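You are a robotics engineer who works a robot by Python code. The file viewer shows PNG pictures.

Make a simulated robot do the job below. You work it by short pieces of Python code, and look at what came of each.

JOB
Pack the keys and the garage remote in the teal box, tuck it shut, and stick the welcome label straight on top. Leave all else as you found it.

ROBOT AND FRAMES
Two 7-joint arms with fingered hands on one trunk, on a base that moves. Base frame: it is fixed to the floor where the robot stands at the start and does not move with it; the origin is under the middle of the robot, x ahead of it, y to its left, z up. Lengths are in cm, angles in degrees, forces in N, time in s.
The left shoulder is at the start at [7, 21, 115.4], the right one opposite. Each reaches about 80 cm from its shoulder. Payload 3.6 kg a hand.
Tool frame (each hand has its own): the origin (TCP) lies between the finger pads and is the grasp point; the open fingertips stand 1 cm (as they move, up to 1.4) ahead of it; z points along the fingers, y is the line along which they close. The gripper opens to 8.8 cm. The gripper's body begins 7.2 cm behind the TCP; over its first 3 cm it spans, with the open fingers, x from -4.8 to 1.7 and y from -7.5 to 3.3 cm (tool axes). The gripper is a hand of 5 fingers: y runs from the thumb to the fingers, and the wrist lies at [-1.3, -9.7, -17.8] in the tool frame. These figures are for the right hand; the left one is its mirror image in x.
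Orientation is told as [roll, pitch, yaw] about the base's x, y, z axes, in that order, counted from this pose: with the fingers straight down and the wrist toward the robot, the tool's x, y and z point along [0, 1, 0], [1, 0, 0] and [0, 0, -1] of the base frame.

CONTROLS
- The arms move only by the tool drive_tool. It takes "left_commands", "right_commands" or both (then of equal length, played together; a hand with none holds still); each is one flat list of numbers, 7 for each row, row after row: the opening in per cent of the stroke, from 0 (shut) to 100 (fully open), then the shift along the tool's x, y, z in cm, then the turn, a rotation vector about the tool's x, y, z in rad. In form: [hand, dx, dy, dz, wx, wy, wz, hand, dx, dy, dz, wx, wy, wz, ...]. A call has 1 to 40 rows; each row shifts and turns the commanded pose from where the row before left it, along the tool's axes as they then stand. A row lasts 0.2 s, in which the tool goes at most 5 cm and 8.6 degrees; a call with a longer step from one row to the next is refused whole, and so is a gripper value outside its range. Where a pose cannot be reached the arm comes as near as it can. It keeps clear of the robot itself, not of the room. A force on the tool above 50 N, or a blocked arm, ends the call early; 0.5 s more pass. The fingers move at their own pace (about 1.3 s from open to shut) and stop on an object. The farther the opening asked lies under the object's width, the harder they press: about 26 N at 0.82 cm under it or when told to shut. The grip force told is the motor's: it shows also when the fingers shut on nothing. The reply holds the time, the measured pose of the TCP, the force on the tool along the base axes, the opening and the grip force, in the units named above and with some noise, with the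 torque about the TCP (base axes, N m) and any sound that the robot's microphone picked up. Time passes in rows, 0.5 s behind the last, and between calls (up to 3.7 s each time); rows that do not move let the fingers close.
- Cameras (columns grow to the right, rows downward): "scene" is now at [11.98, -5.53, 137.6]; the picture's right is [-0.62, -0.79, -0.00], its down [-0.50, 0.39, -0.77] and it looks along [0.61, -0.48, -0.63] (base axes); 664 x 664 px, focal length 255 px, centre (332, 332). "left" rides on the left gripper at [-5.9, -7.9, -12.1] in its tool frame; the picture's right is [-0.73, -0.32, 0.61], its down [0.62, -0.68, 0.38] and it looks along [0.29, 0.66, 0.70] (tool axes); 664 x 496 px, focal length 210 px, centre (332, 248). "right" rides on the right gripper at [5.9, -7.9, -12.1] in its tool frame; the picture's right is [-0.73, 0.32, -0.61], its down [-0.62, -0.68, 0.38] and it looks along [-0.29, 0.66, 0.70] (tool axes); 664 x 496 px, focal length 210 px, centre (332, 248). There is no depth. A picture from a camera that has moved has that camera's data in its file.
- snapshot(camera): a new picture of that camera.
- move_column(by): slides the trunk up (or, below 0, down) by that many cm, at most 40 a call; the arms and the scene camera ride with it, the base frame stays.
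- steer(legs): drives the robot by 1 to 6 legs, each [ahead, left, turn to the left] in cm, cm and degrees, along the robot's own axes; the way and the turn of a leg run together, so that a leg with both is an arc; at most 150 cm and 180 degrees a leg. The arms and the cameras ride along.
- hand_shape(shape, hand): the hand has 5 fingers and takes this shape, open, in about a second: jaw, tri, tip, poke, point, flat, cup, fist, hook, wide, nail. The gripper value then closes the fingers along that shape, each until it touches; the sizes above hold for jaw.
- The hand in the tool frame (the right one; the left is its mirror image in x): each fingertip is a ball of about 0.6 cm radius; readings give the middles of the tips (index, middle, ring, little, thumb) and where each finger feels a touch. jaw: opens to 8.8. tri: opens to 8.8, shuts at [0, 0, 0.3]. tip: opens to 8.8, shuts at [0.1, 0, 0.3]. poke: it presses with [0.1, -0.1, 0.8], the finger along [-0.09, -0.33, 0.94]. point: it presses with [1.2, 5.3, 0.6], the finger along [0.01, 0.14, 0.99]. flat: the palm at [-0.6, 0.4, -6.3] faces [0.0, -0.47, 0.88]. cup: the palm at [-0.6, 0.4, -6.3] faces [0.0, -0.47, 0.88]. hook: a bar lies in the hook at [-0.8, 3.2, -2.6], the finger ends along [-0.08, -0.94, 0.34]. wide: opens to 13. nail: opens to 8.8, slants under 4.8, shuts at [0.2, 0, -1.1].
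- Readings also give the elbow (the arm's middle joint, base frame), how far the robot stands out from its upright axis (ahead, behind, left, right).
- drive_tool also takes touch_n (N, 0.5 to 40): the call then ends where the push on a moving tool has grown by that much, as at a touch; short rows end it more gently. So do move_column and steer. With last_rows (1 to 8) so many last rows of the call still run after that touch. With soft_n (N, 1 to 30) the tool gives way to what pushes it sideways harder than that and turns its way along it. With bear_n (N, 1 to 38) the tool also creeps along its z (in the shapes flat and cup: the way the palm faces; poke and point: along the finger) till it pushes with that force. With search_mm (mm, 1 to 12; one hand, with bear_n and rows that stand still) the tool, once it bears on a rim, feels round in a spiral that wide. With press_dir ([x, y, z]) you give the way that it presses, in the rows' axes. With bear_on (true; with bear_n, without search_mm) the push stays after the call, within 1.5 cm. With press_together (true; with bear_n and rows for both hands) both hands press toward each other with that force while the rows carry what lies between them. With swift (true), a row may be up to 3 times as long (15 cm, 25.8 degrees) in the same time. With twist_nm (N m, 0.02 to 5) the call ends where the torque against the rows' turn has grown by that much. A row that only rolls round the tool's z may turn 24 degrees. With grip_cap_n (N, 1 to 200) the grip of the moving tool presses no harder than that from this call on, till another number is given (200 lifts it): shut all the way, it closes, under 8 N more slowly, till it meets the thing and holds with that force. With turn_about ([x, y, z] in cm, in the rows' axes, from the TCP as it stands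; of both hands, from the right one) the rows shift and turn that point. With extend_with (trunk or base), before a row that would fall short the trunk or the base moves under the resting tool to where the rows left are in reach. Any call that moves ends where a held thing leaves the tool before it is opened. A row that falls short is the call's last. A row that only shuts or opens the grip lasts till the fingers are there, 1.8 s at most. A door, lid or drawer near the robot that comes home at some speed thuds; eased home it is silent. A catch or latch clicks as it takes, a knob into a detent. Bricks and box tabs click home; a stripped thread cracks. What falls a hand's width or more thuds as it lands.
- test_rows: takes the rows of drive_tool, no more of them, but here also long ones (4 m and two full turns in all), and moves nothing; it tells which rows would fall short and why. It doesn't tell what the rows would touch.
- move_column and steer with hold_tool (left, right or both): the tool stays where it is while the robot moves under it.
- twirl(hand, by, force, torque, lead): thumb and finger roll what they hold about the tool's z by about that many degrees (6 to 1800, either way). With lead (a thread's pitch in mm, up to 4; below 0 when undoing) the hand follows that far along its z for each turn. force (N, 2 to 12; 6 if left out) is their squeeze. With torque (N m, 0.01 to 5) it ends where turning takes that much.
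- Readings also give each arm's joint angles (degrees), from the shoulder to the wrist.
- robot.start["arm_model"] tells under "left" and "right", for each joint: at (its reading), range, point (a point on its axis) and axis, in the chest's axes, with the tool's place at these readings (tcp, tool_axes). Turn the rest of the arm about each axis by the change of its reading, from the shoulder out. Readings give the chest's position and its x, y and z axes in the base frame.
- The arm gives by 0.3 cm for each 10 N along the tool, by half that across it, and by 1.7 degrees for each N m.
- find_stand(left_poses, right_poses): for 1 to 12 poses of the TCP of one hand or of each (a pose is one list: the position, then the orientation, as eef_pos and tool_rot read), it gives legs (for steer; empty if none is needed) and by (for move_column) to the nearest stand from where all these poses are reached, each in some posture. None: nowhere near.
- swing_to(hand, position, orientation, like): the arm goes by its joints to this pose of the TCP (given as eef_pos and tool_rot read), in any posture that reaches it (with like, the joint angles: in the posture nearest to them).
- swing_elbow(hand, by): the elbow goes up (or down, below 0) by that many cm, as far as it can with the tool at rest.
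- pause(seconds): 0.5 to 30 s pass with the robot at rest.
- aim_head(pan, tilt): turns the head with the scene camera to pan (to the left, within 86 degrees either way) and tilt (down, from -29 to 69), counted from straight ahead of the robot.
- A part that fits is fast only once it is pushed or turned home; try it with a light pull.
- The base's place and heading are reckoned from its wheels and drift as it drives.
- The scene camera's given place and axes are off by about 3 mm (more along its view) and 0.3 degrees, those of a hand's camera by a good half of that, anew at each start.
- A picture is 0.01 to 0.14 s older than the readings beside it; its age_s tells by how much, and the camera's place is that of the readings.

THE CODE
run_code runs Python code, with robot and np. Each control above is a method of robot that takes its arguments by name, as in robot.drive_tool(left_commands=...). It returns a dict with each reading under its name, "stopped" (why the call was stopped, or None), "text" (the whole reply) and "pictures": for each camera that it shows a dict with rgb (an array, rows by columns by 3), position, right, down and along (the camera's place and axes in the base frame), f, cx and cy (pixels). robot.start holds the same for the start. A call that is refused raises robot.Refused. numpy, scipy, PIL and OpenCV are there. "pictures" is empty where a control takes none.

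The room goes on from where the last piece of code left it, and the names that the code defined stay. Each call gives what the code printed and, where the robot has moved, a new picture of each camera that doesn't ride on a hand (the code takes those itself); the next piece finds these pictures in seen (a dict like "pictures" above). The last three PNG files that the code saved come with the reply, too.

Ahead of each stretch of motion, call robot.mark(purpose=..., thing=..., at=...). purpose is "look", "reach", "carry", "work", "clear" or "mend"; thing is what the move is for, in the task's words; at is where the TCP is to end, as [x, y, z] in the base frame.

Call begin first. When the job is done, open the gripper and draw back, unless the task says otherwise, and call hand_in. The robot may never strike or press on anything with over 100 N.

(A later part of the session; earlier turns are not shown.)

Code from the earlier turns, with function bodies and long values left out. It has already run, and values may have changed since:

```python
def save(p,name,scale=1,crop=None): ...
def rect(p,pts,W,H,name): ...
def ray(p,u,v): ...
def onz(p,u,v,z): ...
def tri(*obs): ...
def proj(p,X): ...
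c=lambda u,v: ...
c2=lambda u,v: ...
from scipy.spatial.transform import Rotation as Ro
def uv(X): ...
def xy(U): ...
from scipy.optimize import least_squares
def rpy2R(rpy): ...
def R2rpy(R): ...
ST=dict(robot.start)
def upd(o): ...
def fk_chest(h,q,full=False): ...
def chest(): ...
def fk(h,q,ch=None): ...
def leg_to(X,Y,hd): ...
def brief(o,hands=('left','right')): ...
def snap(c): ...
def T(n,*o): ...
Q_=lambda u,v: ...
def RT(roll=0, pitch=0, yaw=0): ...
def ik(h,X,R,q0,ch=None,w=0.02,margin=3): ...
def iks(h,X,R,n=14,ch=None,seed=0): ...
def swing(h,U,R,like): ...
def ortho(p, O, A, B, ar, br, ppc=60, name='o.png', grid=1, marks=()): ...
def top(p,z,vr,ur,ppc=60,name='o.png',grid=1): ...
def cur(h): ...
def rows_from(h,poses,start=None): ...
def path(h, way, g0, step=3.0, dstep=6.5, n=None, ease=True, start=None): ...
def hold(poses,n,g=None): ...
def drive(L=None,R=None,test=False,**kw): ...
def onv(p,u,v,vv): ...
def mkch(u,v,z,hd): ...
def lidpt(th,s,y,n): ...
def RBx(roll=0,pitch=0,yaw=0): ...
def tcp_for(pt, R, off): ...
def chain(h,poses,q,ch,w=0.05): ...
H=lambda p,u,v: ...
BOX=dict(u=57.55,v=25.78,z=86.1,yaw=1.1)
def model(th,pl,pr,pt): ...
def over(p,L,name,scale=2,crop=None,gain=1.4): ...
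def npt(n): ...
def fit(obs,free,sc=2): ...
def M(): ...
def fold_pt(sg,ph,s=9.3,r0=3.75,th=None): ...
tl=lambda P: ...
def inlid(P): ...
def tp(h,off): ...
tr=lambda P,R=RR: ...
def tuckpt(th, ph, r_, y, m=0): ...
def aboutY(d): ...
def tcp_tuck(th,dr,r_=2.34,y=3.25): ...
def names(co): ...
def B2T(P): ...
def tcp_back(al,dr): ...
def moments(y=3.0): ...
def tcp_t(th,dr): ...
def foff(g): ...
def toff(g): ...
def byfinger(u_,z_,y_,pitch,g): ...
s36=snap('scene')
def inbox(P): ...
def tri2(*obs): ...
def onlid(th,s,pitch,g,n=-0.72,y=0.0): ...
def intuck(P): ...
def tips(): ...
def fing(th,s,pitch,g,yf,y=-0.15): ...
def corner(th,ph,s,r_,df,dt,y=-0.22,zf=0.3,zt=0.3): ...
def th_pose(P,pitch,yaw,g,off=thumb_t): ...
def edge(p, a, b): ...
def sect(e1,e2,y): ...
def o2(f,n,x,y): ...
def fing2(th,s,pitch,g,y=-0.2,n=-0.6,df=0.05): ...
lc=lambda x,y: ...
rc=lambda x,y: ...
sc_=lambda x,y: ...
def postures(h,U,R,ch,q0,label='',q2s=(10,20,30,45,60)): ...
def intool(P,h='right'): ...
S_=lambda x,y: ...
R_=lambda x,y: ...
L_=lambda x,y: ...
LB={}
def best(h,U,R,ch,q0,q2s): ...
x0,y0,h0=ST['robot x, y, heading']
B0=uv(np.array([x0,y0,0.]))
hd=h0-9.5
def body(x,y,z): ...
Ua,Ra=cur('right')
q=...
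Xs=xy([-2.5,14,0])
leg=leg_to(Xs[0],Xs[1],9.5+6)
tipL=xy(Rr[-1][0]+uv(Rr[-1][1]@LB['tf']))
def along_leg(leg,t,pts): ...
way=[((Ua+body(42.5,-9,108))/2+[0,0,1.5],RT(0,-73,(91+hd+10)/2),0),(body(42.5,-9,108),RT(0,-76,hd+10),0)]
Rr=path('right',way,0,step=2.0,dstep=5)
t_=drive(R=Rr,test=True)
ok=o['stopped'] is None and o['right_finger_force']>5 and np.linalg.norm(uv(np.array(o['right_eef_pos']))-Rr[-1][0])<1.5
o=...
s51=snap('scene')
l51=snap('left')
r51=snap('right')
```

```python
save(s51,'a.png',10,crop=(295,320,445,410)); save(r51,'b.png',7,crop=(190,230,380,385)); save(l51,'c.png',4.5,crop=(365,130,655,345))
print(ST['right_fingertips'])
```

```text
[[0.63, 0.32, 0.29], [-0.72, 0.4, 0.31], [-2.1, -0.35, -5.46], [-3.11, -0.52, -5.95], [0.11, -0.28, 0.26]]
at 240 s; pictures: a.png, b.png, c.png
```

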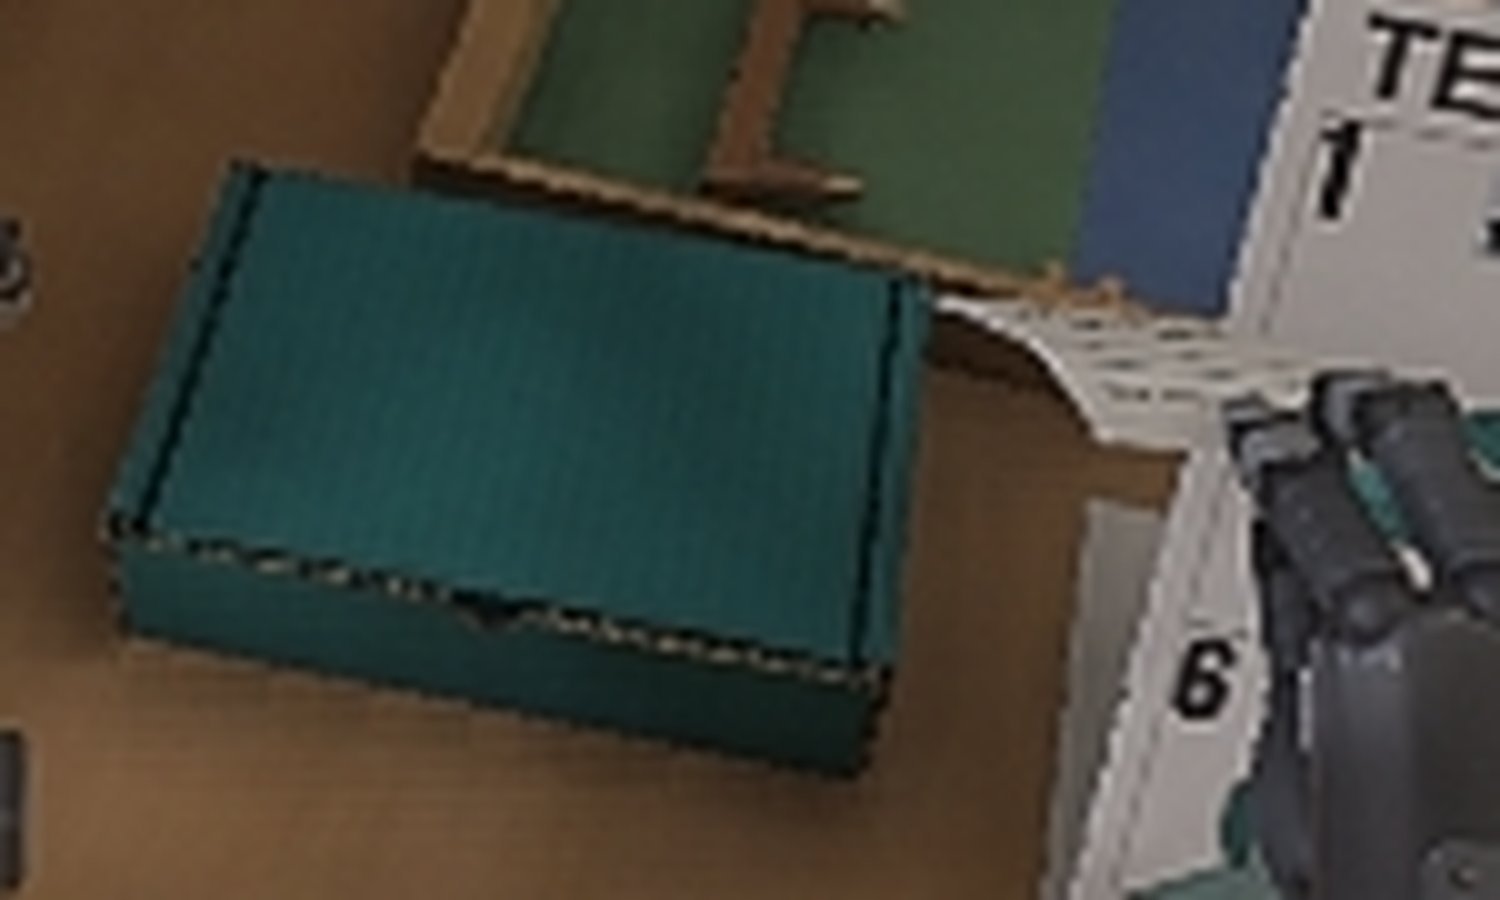

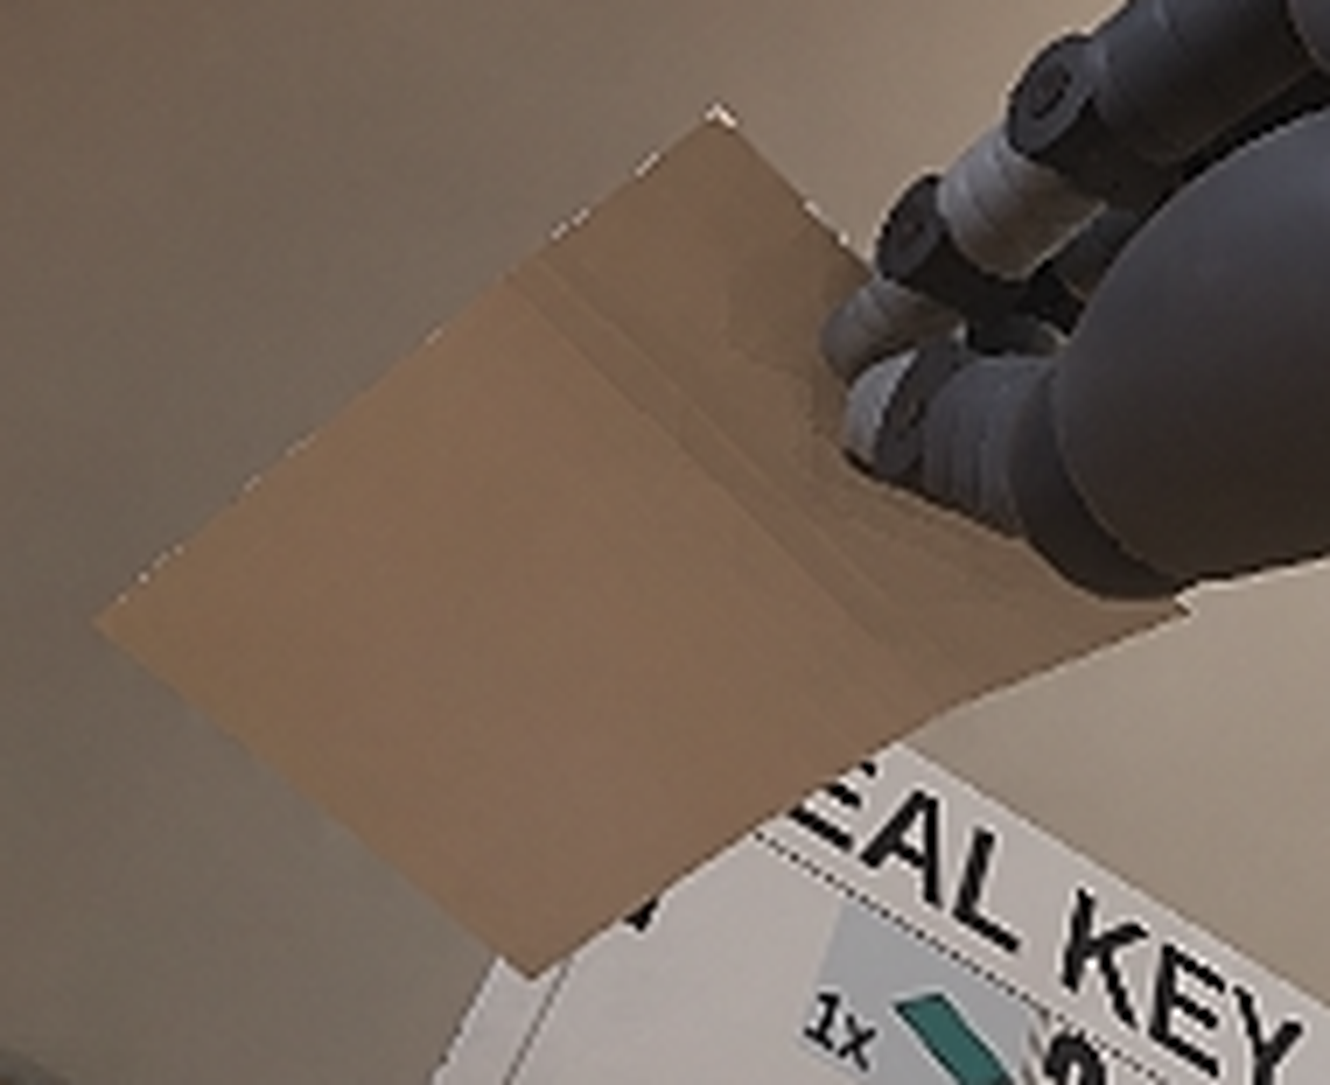

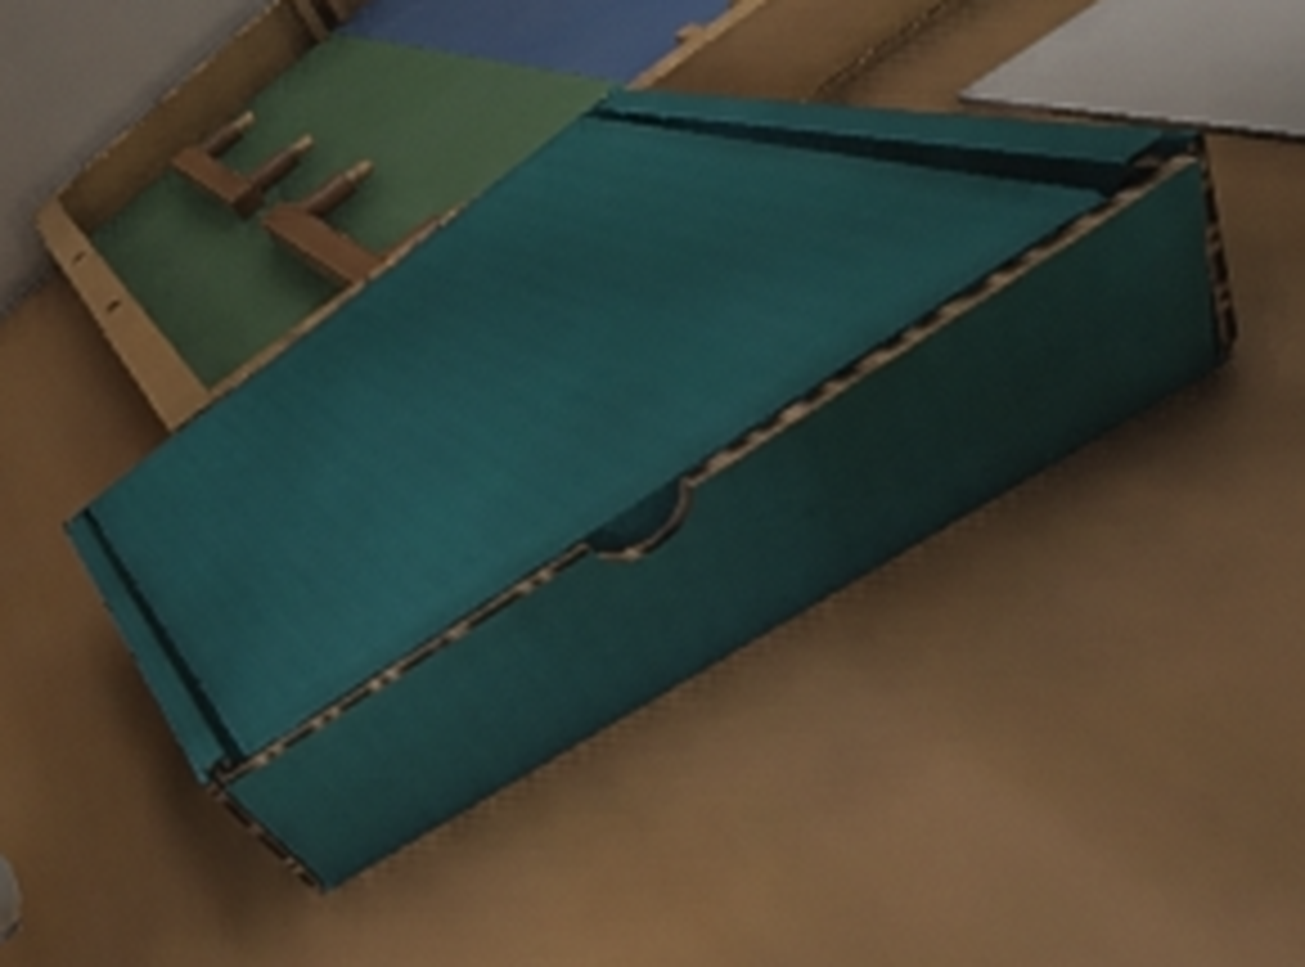

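```python
lc=lambda x,y:(l51,365+x/4.5,130+y/4.5); sc_=lambda x,y:(s51,295+x/10,320+y/10)
obs=[o2(lc,'BLt',63,523),o2(lc,'BRt',617,87),o2(lc,'FRt',1203,135),o2(lc,'FRb',1237,350),o2(lc,'FLb',325,893),o2(lc,'FLt',205,785),
o2(sc_,'BLt',232,162),o2(sc_,'BRt',930,283),o2(sc_,'FRt',892,682),o2(sc_,'FRb',862,780),o2(sc_,'FLb',120,635),o2(sc_,'FLt',103,535)]
fit(obs[:6],['u','v','yaw']); fit(obs[6:],['u','v','yaw']); fit(obs,['u','v','yaw'])
LW,LL=7.6,11.45
def strip(x,s,w):  # point of the label in the right tool frame; s from the held end, w to the left
    Rm=Ro.from_rotvec(x[3:6]).as_matrix(); ss=np.linspace(0,s,30); mid=(ss[1:]+ss[:-1])/2
    a=x[6]*np.clip((mid-2.3)/5,0,1)
    return x[:3]+Rm@np.array([w,-(np.sin(a)*np.diff(ss)).sum(),(np.cos(a)*np.diff(ss)).sum()])
CN={'fn':(0,LW/2),'ff':(0,-LW/2),'tn':(LL,LW/2),'tf':(LL,-LW/2)}
def fitlabel(ob,x0=None):
    U,R=cur('right')
    def f(x): return np.r_[np.concatenate([proj(p,xy(U)+R@strip(x,*CN[n]))-np.array([a,b]) for n,p,a,b in ob]),(x[:3]-[0,0,-0.6])*1.0]
    s=least_squares(f,np.array([0,0,-0.6,0,0,0,0.3]) if x0 is None else x0)
    print('end',s.x[:3].round(2),'rot',np.degrees(s.x[3:6]).round(1),'bend',np.degrees(s.x[6]).round(1),'res',np.abs(s.fun[:-3]).reshape(-1,2).max(1).round(1))
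    for n in CN: print('  ',n,strip(s.x,*CN[n]).round(2))
    return s.x
Rc=lambda x,y:(r51,190+x/7+0.7,230+y/7+3.7); Sc=lambda x,y:(s51,295+x/10+0.7,320+y/10+1.9)
xl=fitlabel([('fn',*Rc(716,103)),('ff',*Rc(1192,612)),('tn',*Rc(92,622)),('tf',*Rc(530,983)),('tn',*Sc(930,303)),('fn',*Sc(1097,442))])
```

```text
{'u': 60.12, 'v': 28.8, 'z': 86.1, 'yaw': 6.8, 'tilt': 0, 'th': 0, 'pl': 90.33, 'pr': 98.64, 'pt': 90} res px [0.7 0.3 1.1 2.7 1.  1.5]
{'u': 60.33, 'v': 28.84, 'z': 86.1, 'yaw': 6.83, 'tilt': 0, 'th': 0, 'pl': 90.33, 'pr': 98.64, 'pt': 90} res px [0.6 0.5 0.7 0.6 0.7 0.8]
{'u': 60.14, 'v': 28.79, 'z': 86.1, 'yaw': 6.77, 'tilt': 0, 'th': 0, 'pl': 90.33, 'pr': 98.64, 'pt': 90} res px [0.8 0.3 1.3 2.6 0.9 1.7 1.  0.6 0.4 1.2 1.2 0.6]
end [-0.17  0.15 -0.46] rot [6.9 2.5 8. ] bend 30.8 res [0.4 0.3 0.4 0.4 1.  0. ]
   fn [ 3.59  0.69 -0.59]
   ff [-3.93 -0.39 -0.32]
   tn [ 4.61 -3.92  9.53]
   tf [-2.91 -5.    9.8 ]
at 240 s; pictures: none, as the robot has not moved
```

```python
ex=np.array([np.cos(np.radians(BOX['yaw'])),np.sin(np.radians(BOX['yaw'])),0]); ey=np.array([-ex[1],ex[0],0])
YT=-1.8; XF=-0.95; ZL=-0.1
def lab_R(xl,pl): return RBx(0,pl,0)@Ro.from_rotvec(xl[3:6]).as_matrix().T
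def lab_pose(xl,pl,tip):
    R=lab_R(xl,pl); return tcp_for(B2T(tip),R,strip(xl,LL,0)),R
Uh,Rh=lab_pose(xl,-78,[XF,YT,2.0]); print(Uh,R2rpy(Rh))
for nm,o_ in [('wrist',[-1.3,-9.7,-17.8]),('motor',[0,-10.4,-12.7]),('cam',[5.9,-7.9,-12.1])]: print(nm,Uh+uv(Rh@np.array(o_)))
way=[(np.array([43.5,19.5,103.5]),RT(0,-79,12),0),(Uh+[-1.5,-0.7,2.8],Rh,0),(Uh,Rh,0)]
Rr=path('right',way,0,step=2.0,dstep=5)
low=path('right',[(Uh+[-1.4,0,-5],lab_R(xl,-70),0)],0,start=(Uh,Rh))
print(len(Rr),drive(R=Rr+low,test=True)['text'])
q=ST['right_joint angles']
for P in Rr[::3]+[Rr[-1],low[-1]]:
    q,e1,e2=ik('right',xy(P[0]),P[1],q); print(q.round(0),round(e1,2),uv(fk('right',q)[2][3]).round(0))
Ul=B2T([-2.3,3.5,6.5]); Rl=RBx(0,-6,-55)
for q2 in (0,10,20):
    for qq,el in best('left',Ul,Rl,chest(),np.array([35,10,-30,65,45,-60,-35.]),(q2,)): print(qq,el)
print('D',*best('left',B2T([-2.0,YT,0.8]),RBx(0,-3,-55),chest(),np.array([35,10,-30,65,45,-60,-35.]),(0,10,20)))
print('fridge corner',tri2((s51,237/2,545/2),(s36,133,332))) 
```

```text
[50.23 25.93 93.46] [-58.96 -80.32  73.54]
wrist [31.96 21.73 85.62]
motor [36.85 23.32 84.3 ]
cam [37.08 29.56 85.87]
15 every row is in reach
right fingertips at the last pose, as now bent (base frame): [[44.0, 34.2, 88.5], [44.4, 32.9, 88.8], [39.2, 30.0, 89.6], [39.0, 29.0, 89.7], [44.0, 33.5, 88.1]]
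[-28.  -8. -14. 133. -46.   8.  34.] 0.0 [-6. -2. 97.]
[-27. -20. -15. 123. -42.  17.  19.] 0.0 [-5.  4. 98.]
[-21. -20. -19. 109. -11.  23. -16.] 0.0 [-2.  5. 97.]
[-11. -20. -19.  91.  -1.  35. -31.] 0.0 [ 2.  6. 97.]
[ -1. -20. -18.  71.   4.  48. -37.] 0.0 [ 8.  6. 96.]
[  3. -20. -17.  63.   5.  53. -36.] 0.0 [10.  6. 97.]
[  1. -20. -17.  60.   8.  51. -38.] 0.0 [ 9.  6. 97.]
[38, 0, -3, 71, 35, -81, -50] [22.0, 39.0, 103.0]
[40, 10, -18, 71, 48, -74, -42] [22.0, 44.0, 103.0]
[45, 20, -36, 71, 61, -65, -34] [22.0, 48.0, 106.0]
D ([40, 0, -17, 58, 38, -68, -45], [23.0, 38.0, 103.0]) ([45, 10, -38, 58, 55, -59, -36], [24.0, 43.0, 105.0]) ([62, 20, -78, 58, 84, -41, -27], [27.0, 48.0, 111.0])
fridge corner (array([ 28.4 ,  53.96, 126.66]), np.float64(0.7888163734376222))
at 240 s; pictures: scene
```

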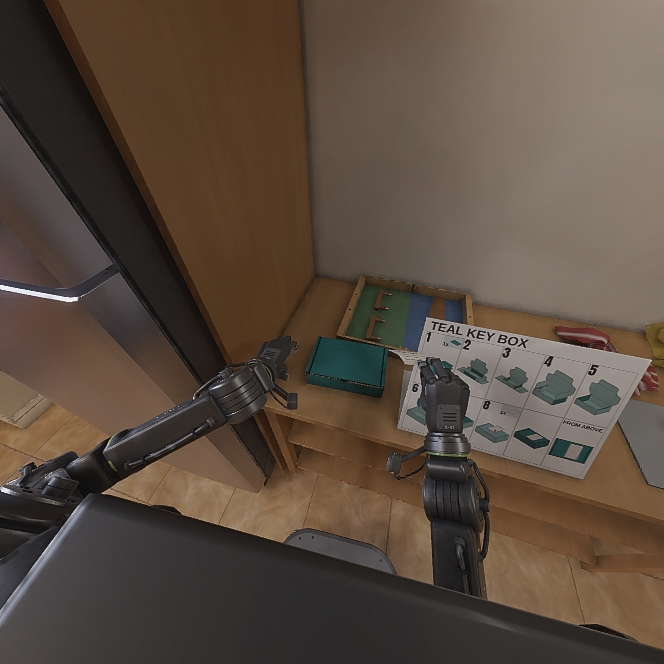

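```python
qa=np.array(ST['left_joint angles']); qb=np.array([40,10,-18,71,48,-74,-42.])
for t in np.linspace(0,1,7):
    X,R,pts=fk('left',qa+(qb-qa)*t); P=np.array([uv(x) for x in pts]); seg=np.array([P[3]+(P[5]-P[3])*k for k in np.linspace(0,1,10)])
    print('elbow',P[3].round(0),'wrist',P[5].round(0),'tcp',uv(X).round(0),'cam',uv(X+R@np.array([-5.9,-7.9,-12.1])).round(0),'to fridge',np.linalg.norm(seg[:,:2]-[22.5,55.5],axis=1).min().round(1))
robot.mark(purpose='carry',thing='welcome label',at=xy(Uh).tolist())
o=drive(R=hold(Rr,1),grip_cap_n=6); brief(o,['right']); print(o['right_fingertips'])
s52=snap('scene'); l52=snap('left'); r52=snap('right')
save(s52,'a.png',10,crop=(295,320,415,420)); save(l52,'b.png',2); save(r52,'c.png',2)
```

```text
elbow [  3.  58. 103.] wrist [ 24.  39. 109.] tcp [40. 39. 97.] cam [ 28.  32. 105.] to fridge 11.5
elbow [  6.  56. 102.] wrist [ 29.  40. 109.] tcp [43. 41. 95.] cam [ 33.  33. 103.] to fridge 9.2
elbow [  9.  54. 101.] wrist [ 34.  41. 109.] tcp [47. 42. 93.] cam [ 36.  35. 102.] to fridge 7.6
elbow [ 12.  52. 101.] wrist [ 39.  42. 109.] tcp [50. 41. 92.] cam [ 40.  36. 102.] to fridge 7.2
elbow [ 16.  49. 101.] wrist [ 43.  43. 109.] tcp [53. 40. 91.] cam [ 42.  36. 102.] to fridge 7.9
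elbow [ 19.  46. 102.] wrist [ 47.  42. 109.] tcp [55. 36. 92.] cam [ 45.  36. 103.] to fridge 9.6
elbow [ 22.  44. 103.] wrist [ 51.  41. 109.] tcp [58. 32. 93.] cam [ 47.  35. 104.] to fridge 11.9
stopped: None | clock 245.2 | base [-5.43, 13.82, 16.9] chest [-4.93, 13.79, 124.94]
right uv [50.15 25.86 93.36] rot [-57.6, -80.6, 72.1] F [-0.4, -0.6, -1.1] T [-0.01, 0.0, 0.03] gap 0.02 gf 5.6 q [15.2, -2.2, -52.6, 63.7, 54.1, 64.2, -60.1] elb [16.13 -0.72 95.86]
  >> right_touch: [[0.76, 0.02, 0.29], [-0.71, -0.05, 0.24], -, -, [-0.04, -0.06, 0.3]]
  >> right joints allow a turn about the tool's z of: [10.0, -70.0]
[[0.63, 0.32, 0.29], [-0.74, 0.41, 0.33], [-2.1, -0.35, -5.46], [-3.11, -0.52, -5.95], [0.01, -0.48, 0.23]]
at 245 s; pictures: scene, a.png, b.png, c.png
```

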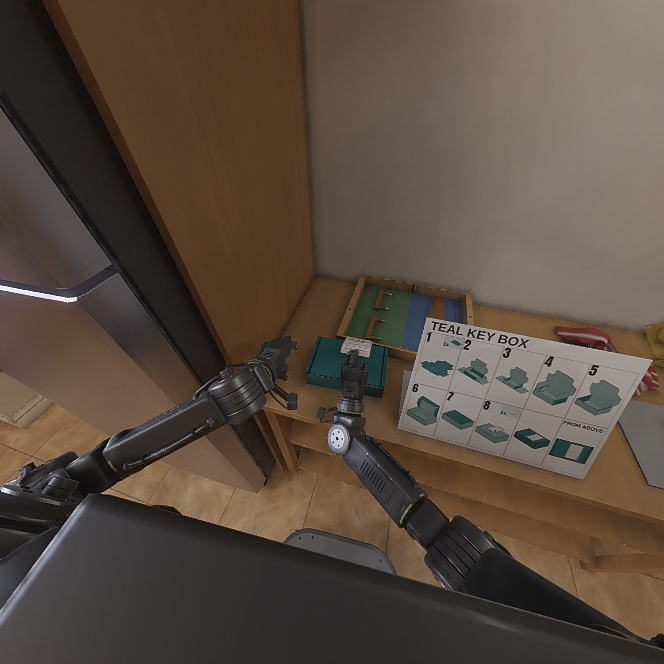

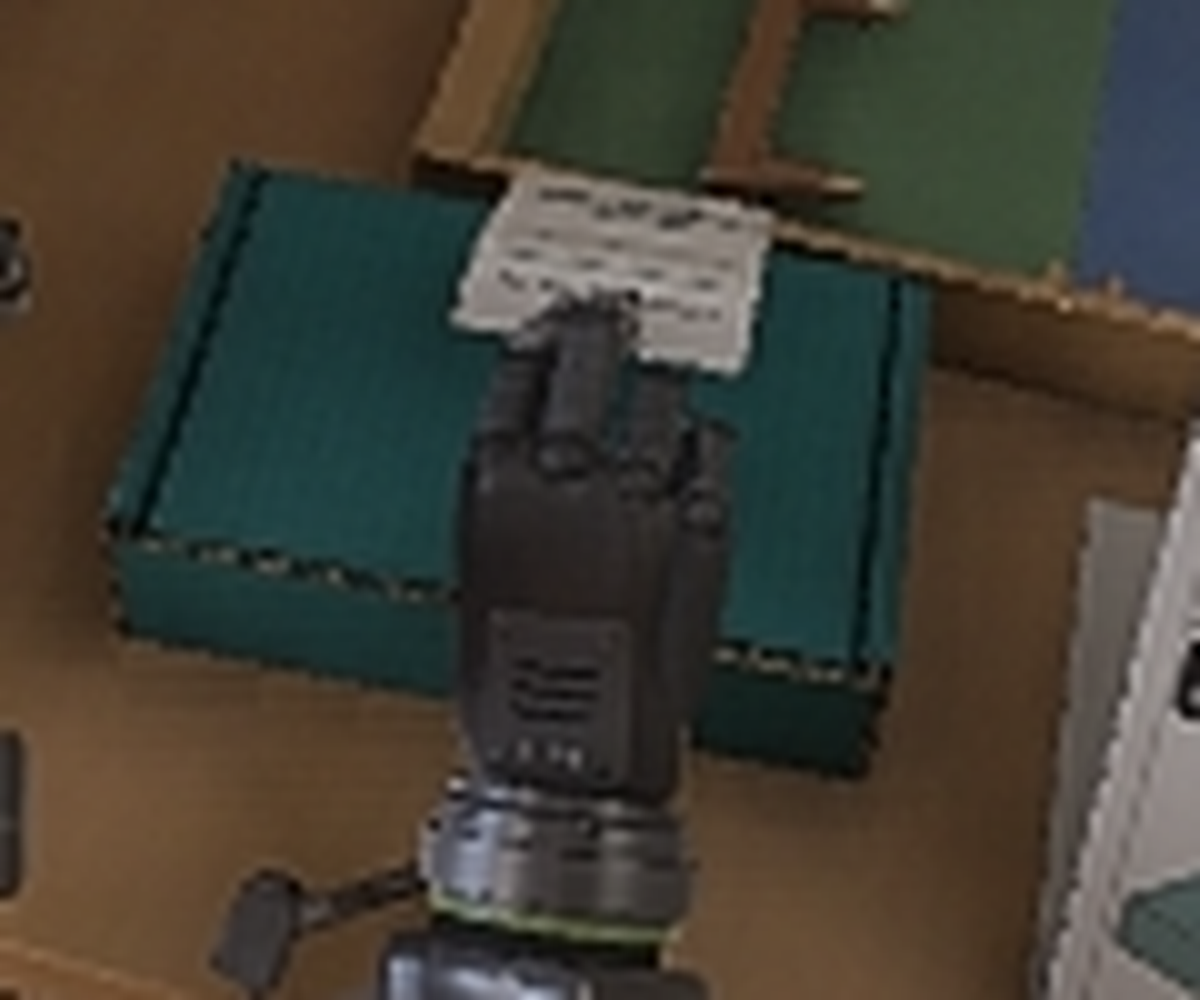

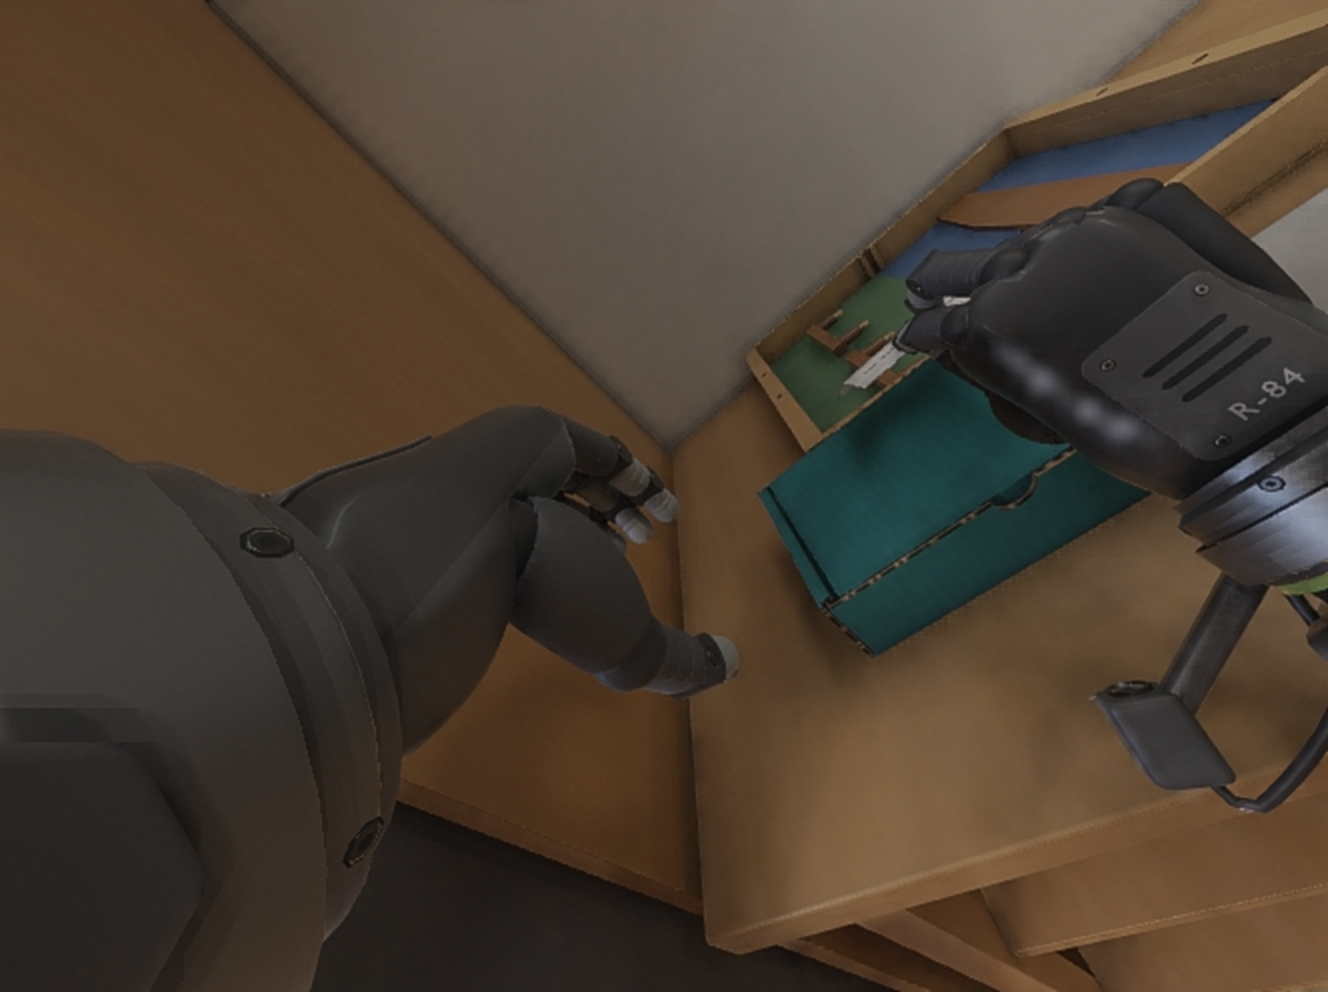

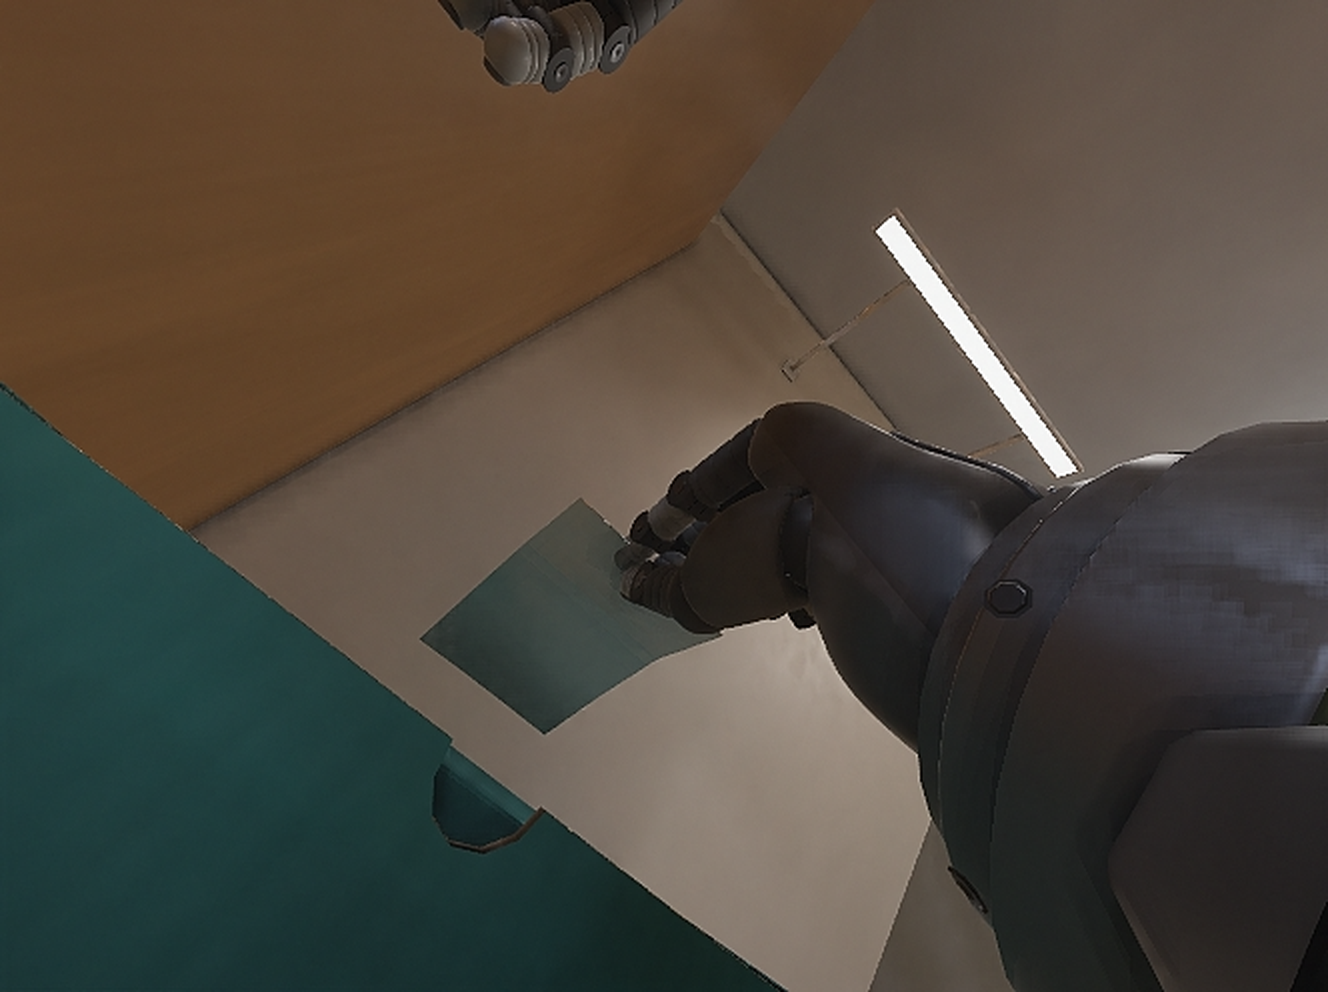

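```python
def clear(qa,qb):
    m=99; zz=99
    for t in np.linspace(0,1,13):
        X,R,pts=fk('left',qa+(qb-qa)*t); P=np.array([uv(x) for x in pts]); seg=np.array([P[3]+(P[5]-P[3])*k for k in np.linspace(0,1,12)])
        d=np.hypot(np.maximum(21.8-seg[:,0],0),np.maximum(54.8-seg[:,1],0)); m=min(m,d.min()); zz=min(zz,uv(X)[2])
    return round(m,1),round(zz,1)
for pt_,yw in [(-6,-55),(-15,-50),(-18,-40),(-25,-45)]:
    for qq,el in best('left',B2T([-2.8,3.5,6.5]),RBx(0,pt_,yw),chest(),np.array([35,10,-30,65,45,-60,-35.]),(-10,0,10)):
        print(pt_,yw,qq,el,clear(qa,np.array(qq,float)))
Rc=lambda x,y:(r52,x/2+0.7,y/2+3.7); Sc=lambda x,y:(s52,295+x/10+0.7,320+y/10+1.9)
xl=fitlabel([('fn',*Rc(581,497)),('ff',*Rc(723,635)),('tn',*Rc(420,639)),('tf',*Rc(545,735)),('tn',*Sc(520,165)),('fn',*Sc(450,320)),('tf',*Sc(773,212)),('ff',*Sc(742,376))],xl)
def lab_box(xl):
    for n in CN: print('  box',n,inbox(tp('right',strip(xl,*CN[n]))).round(2))
lab_box(xl)
```

```text
-6 -55 [38, -10, 12, 73, 22, -87, -59] [23.0, 34.0, 103.0] (np.float64(7.3), np.float64(92.8))
-6 -55 [37, 0, -3, 73, 35, -82, -49] [22.0, 39.0, 102.0] (np.float64(7.1), np.float64(92.1))
-6 -55 [38, 10, -17, 73, 47, -75, -41] [22.0, 43.0, 103.0] (np.float64(6.4), np.float64(90.7))
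-15 -50 [32, -10, 13, 79, 29, -81, -58] [20.0, 34.0, 101.0] (np.float64(7.9), np.float64(92.6))
-15 -50 [31, 0, 0, 79, 39, -75, -49] [20.0, 39.0, 100.0] (np.float64(7.5), np.float64(92.3))
-15 -50 [32, 10, -13, 79, 49, -68, -41] [19.0, 43.0, 101.0] (np.float64(6.9), np.float64(91.4))
-18 -40 [27, -10, 10, 86, 27, -73, -49] [18.0, 34.0, 99.0] (np.float64(8.6), np.float64(93.2))
-18 -40 [26, 0, -2, 86, 34, -67, -39] [17.0, 38.0, 99.0] (np.float64(8.3), np.float64(92.9))
-18 -40 [27, 10, -13, 86, 41, -61, -30] [17.0, 43.0, 99.0] (np.float64(7.7), np.float64(92.3))
-25 -45 [26, -10, 14, 84, 37, -72, -59] [18.0, 34.0, 99.0] (np.float64(8.3), np.float64(92.9))
-25 -45 [25, 0, 2, 84, 45, -65, -51] [17.0, 38.0, 98.0] (np.float64(8.0), np.float64(93.0))
-25 -45 [25, 10, -10, 84, 52, -57, -43] [16.0, 43.0, 99.0] (np.float64(7.5), np.float64(91.7))
end [-0.32 -0.   -0.24] rot [3.3 0.7 6.3] bend 31.4 res [0.3 0.6 0.4 0.2 0.2 0.3 0.3 0.7]
   fn [ 3.46  0.42 -0.28]
   ff [-4.09 -0.42 -0.2 ]
   tn [ 4.01 -3.65 10.1 ]
   tf [-3.54 -4.49 10.17]
  box fn [-10.43   1.76   7.22]
  box ff [-10.62  -5.83   7.42]
  box tn [-0.46  1.38  2.22]
  box tf [-0.65 -6.22  2.42]
at 245 s; pictures: none, as the robot has not moved
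```

```python
Ul=B2T([-2.8,4.5,7.0]); Rl=RBx(0,-18,-42)
robot.mark(purpose='reach',thing='welcome label: far end',at=xy(Ul).tolist())
o=swing('left',Ul,Rl,[27,0,-2,85,35,-68,-41]); brief(o)
s53=snap('scene'); l53=snap('left'); r53=snap('right')
save(l53,'a.png',2); save(r53,'b.png',5,crop=(170,210,420,430)); save(s53,'c.png',10,crop=(295,320,415,420))
```

```text
stopped: None | clock 247.2 | base [-5.44, 13.82, 16.9] chest [-4.92, 13.81, 124.93]
left uv [56.8  32.88 93.08] rot [0.0, -18.0, -25.5] F [-0.3, -0.4, -0.1] T [0.03, 0.01, 0.02] gap 5.16 gf 0.1 q [27.3, 10.8, -11.4, 86.1, 44.1, -63.2, -32.9] elb [17.27 43.15 99.5 ]
right uv [50.12 25.83 93.37] rot [-57.5, -80.5, 71.9] F [-0.5, 0.5, 0.2] T [0.01, 0.0, -0.01] gap 0.02 gf 5.8 q [15.1, -2.1, -52.6, 64.0, 54.1, 64.2, -60.2] elb [15.91 -1.02 96.01]
  >> right_touch: [[0.8, 0.04, 0.29], [-0.81, 0.01, 0.24], -, -, [-0.03, 0.02, 0.25]]
at 247 s; pictures: scene, a.png, b.png, c.png
```

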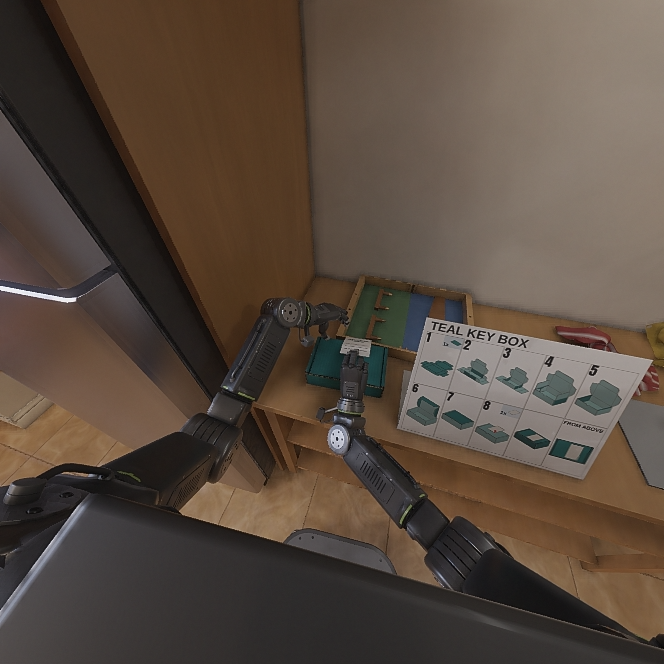

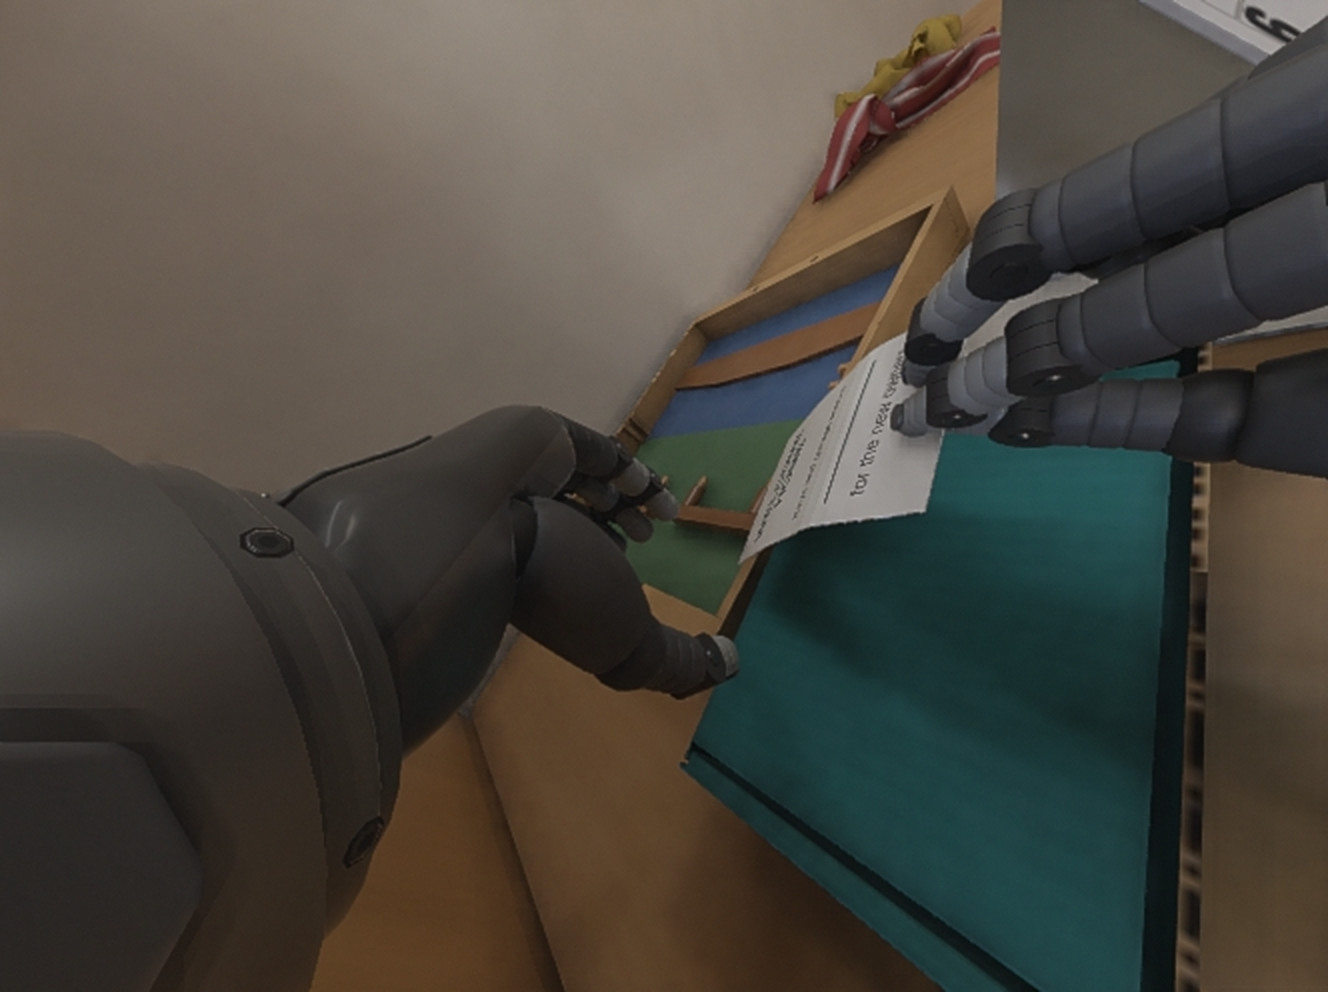

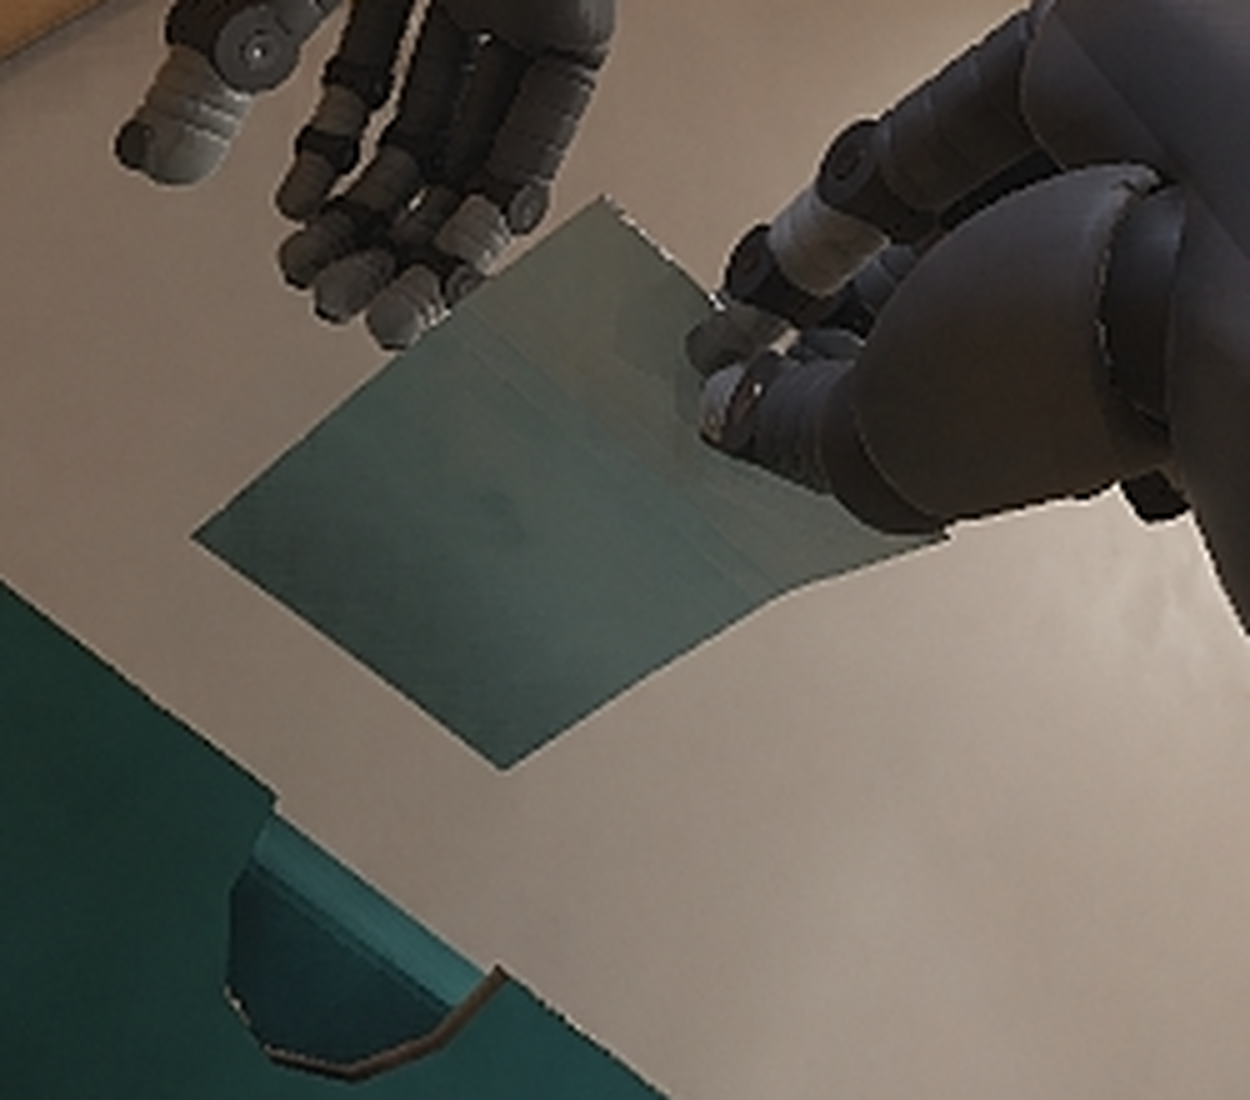

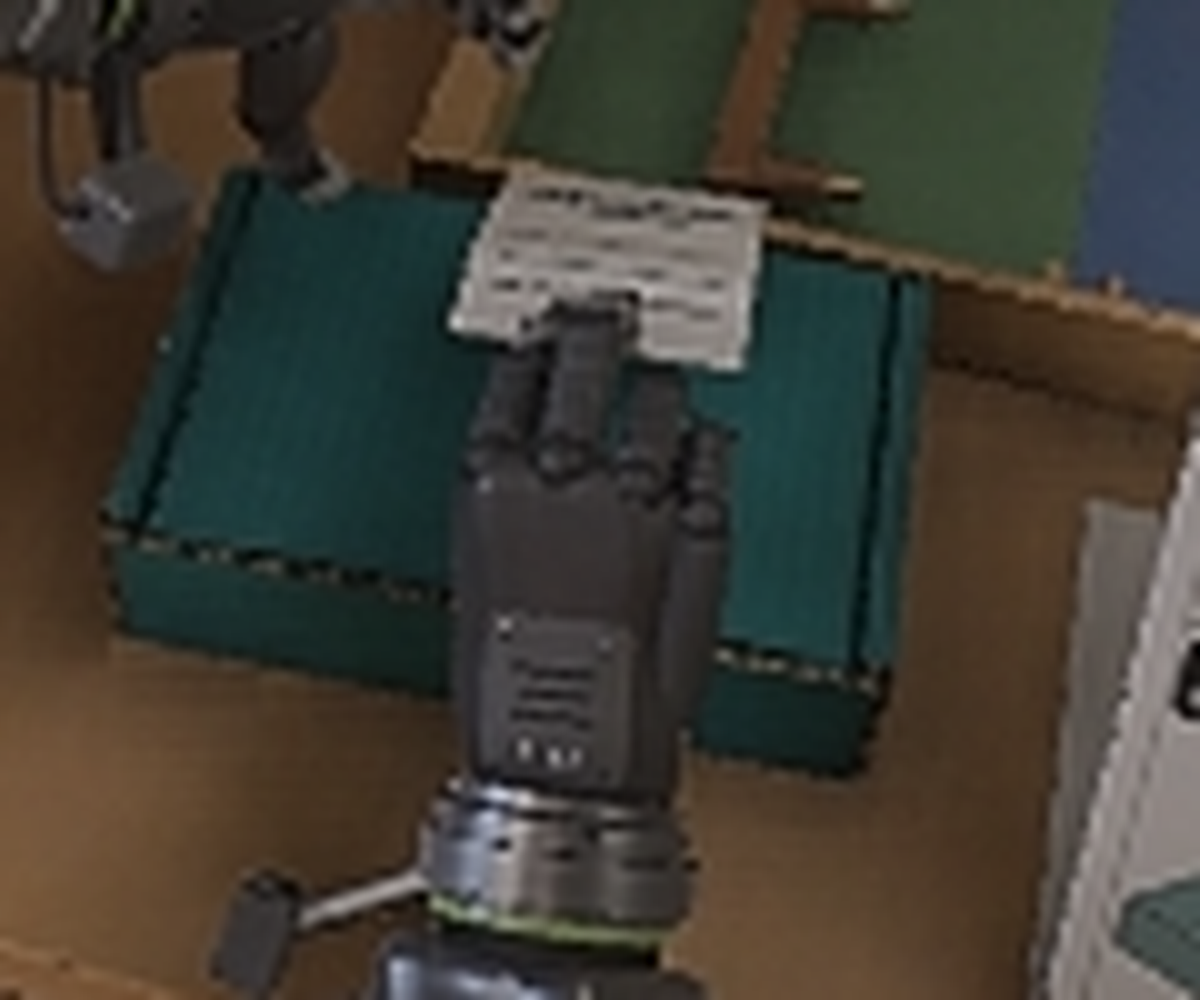

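```python
Rc=lambda x,y:(r53,170+x/5+0.7,210+y/5+3.7); Sc=lambda x,y:(s53,295+x/10+0.7,320+y/10+1.9); Lc=lambda x,y:(l53,x/2,y/2)
xl=fitlabel([('fn',*Rc(604,194)),('ff',*Rc(950,537)),('tn',*Rc(190,537)),('tf',*Rc(503,773)),('tn',*Sc(510,168)),('fn',*Sc(447,326)),('tf',*Sc(768,205)),('ff',*Sc(742,372)),('tn',*Lc(738,565)),('fn',*Lc(926,512))],xl)
lab_box(xl)
for n,a,z in [('BLt',(682,766),86.1),('hinge',(693,745),86.0),('hinge2',(775,548),86.0),('lid front',(1140,990),85.65),('lid front2',(1172,460),85.65),('left wall',(940,990),86.1),('wall top',(1188,990),85.8),('wall top2',(1200,470),85.8)]:
    print('left cam',n,inbox(uv(onz(*Lc(*a),z))).round(2))
for n,a in [('BLt',(232,162)),('BRt',(928,283)),('FRt',(892,682)),('FLt',(100,535))]: print('scene',n,inbox(uv(onz(*Sc(*a),86.1))).round(2))
# the front wall's notch and top edge in the right camera
for n,a in [('notchL',(274,797)),('notchR',(500,967))]:
    p_,a_,b_=Rc(*a); o_,d_=ray(p_,a_,b_); O=inbox(uv(o_)); D=inbox(uv(o_+d_))-O; print('right cam',n,(O+D*(-13.5-O[0])/D[0]).round(2))
```

```text
end [-0.27 -0.12 -0.34] rot [5.  2.8 5.1] bend 26.0 res [0.8 1.4 1.1 0.4 0.1 0.3 0.5 0.4 0.9 0.4]
   fn [ 3.51  0.22 -0.52]
   ff [-4.05 -0.47 -0.17]
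   tn [ 4.34 -3.61 10.03]
   tf [-3.22 -4.3  10.37]
  box fn [-10.7    1.77   7.05]
  box ff [-10.62  -5.82   7.39]
  box tn [-0.55  1.66  2.21]
  box tf [-0.46 -5.93  2.55]
left cam BLt [-0.19 10.75  0.  ]
left cam hinge [-0.21  9.8  -0.1 ]
left cam hinge2 [-0.08 -0.55 -0.1 ]
left cam lid front [-13.61   8.57  -0.45]
left cam lid front2 [-13.64  -5.24  -0.45]
left cam left wall [-10.55  10.93   0.  ]
left cam wall top [-14.23   8.1   -0.3 ]
left cam wall top2 [-14.21  -4.68  -0.3 ]
scene BLt [-0.29 10.51  0.  ]
scene BRt [ -0.43 -11.12   0.  ]
scene FRt [-14.26 -11.15   0.  ]
scene FLt [-14.42  10.6    0.  ]
right cam notchL [-13.5    0.84  -0.12]
right cam notchR [-13.5   -1.44  -0.1 ]
at 247 s; pictures: none, as the robot has not moved
```

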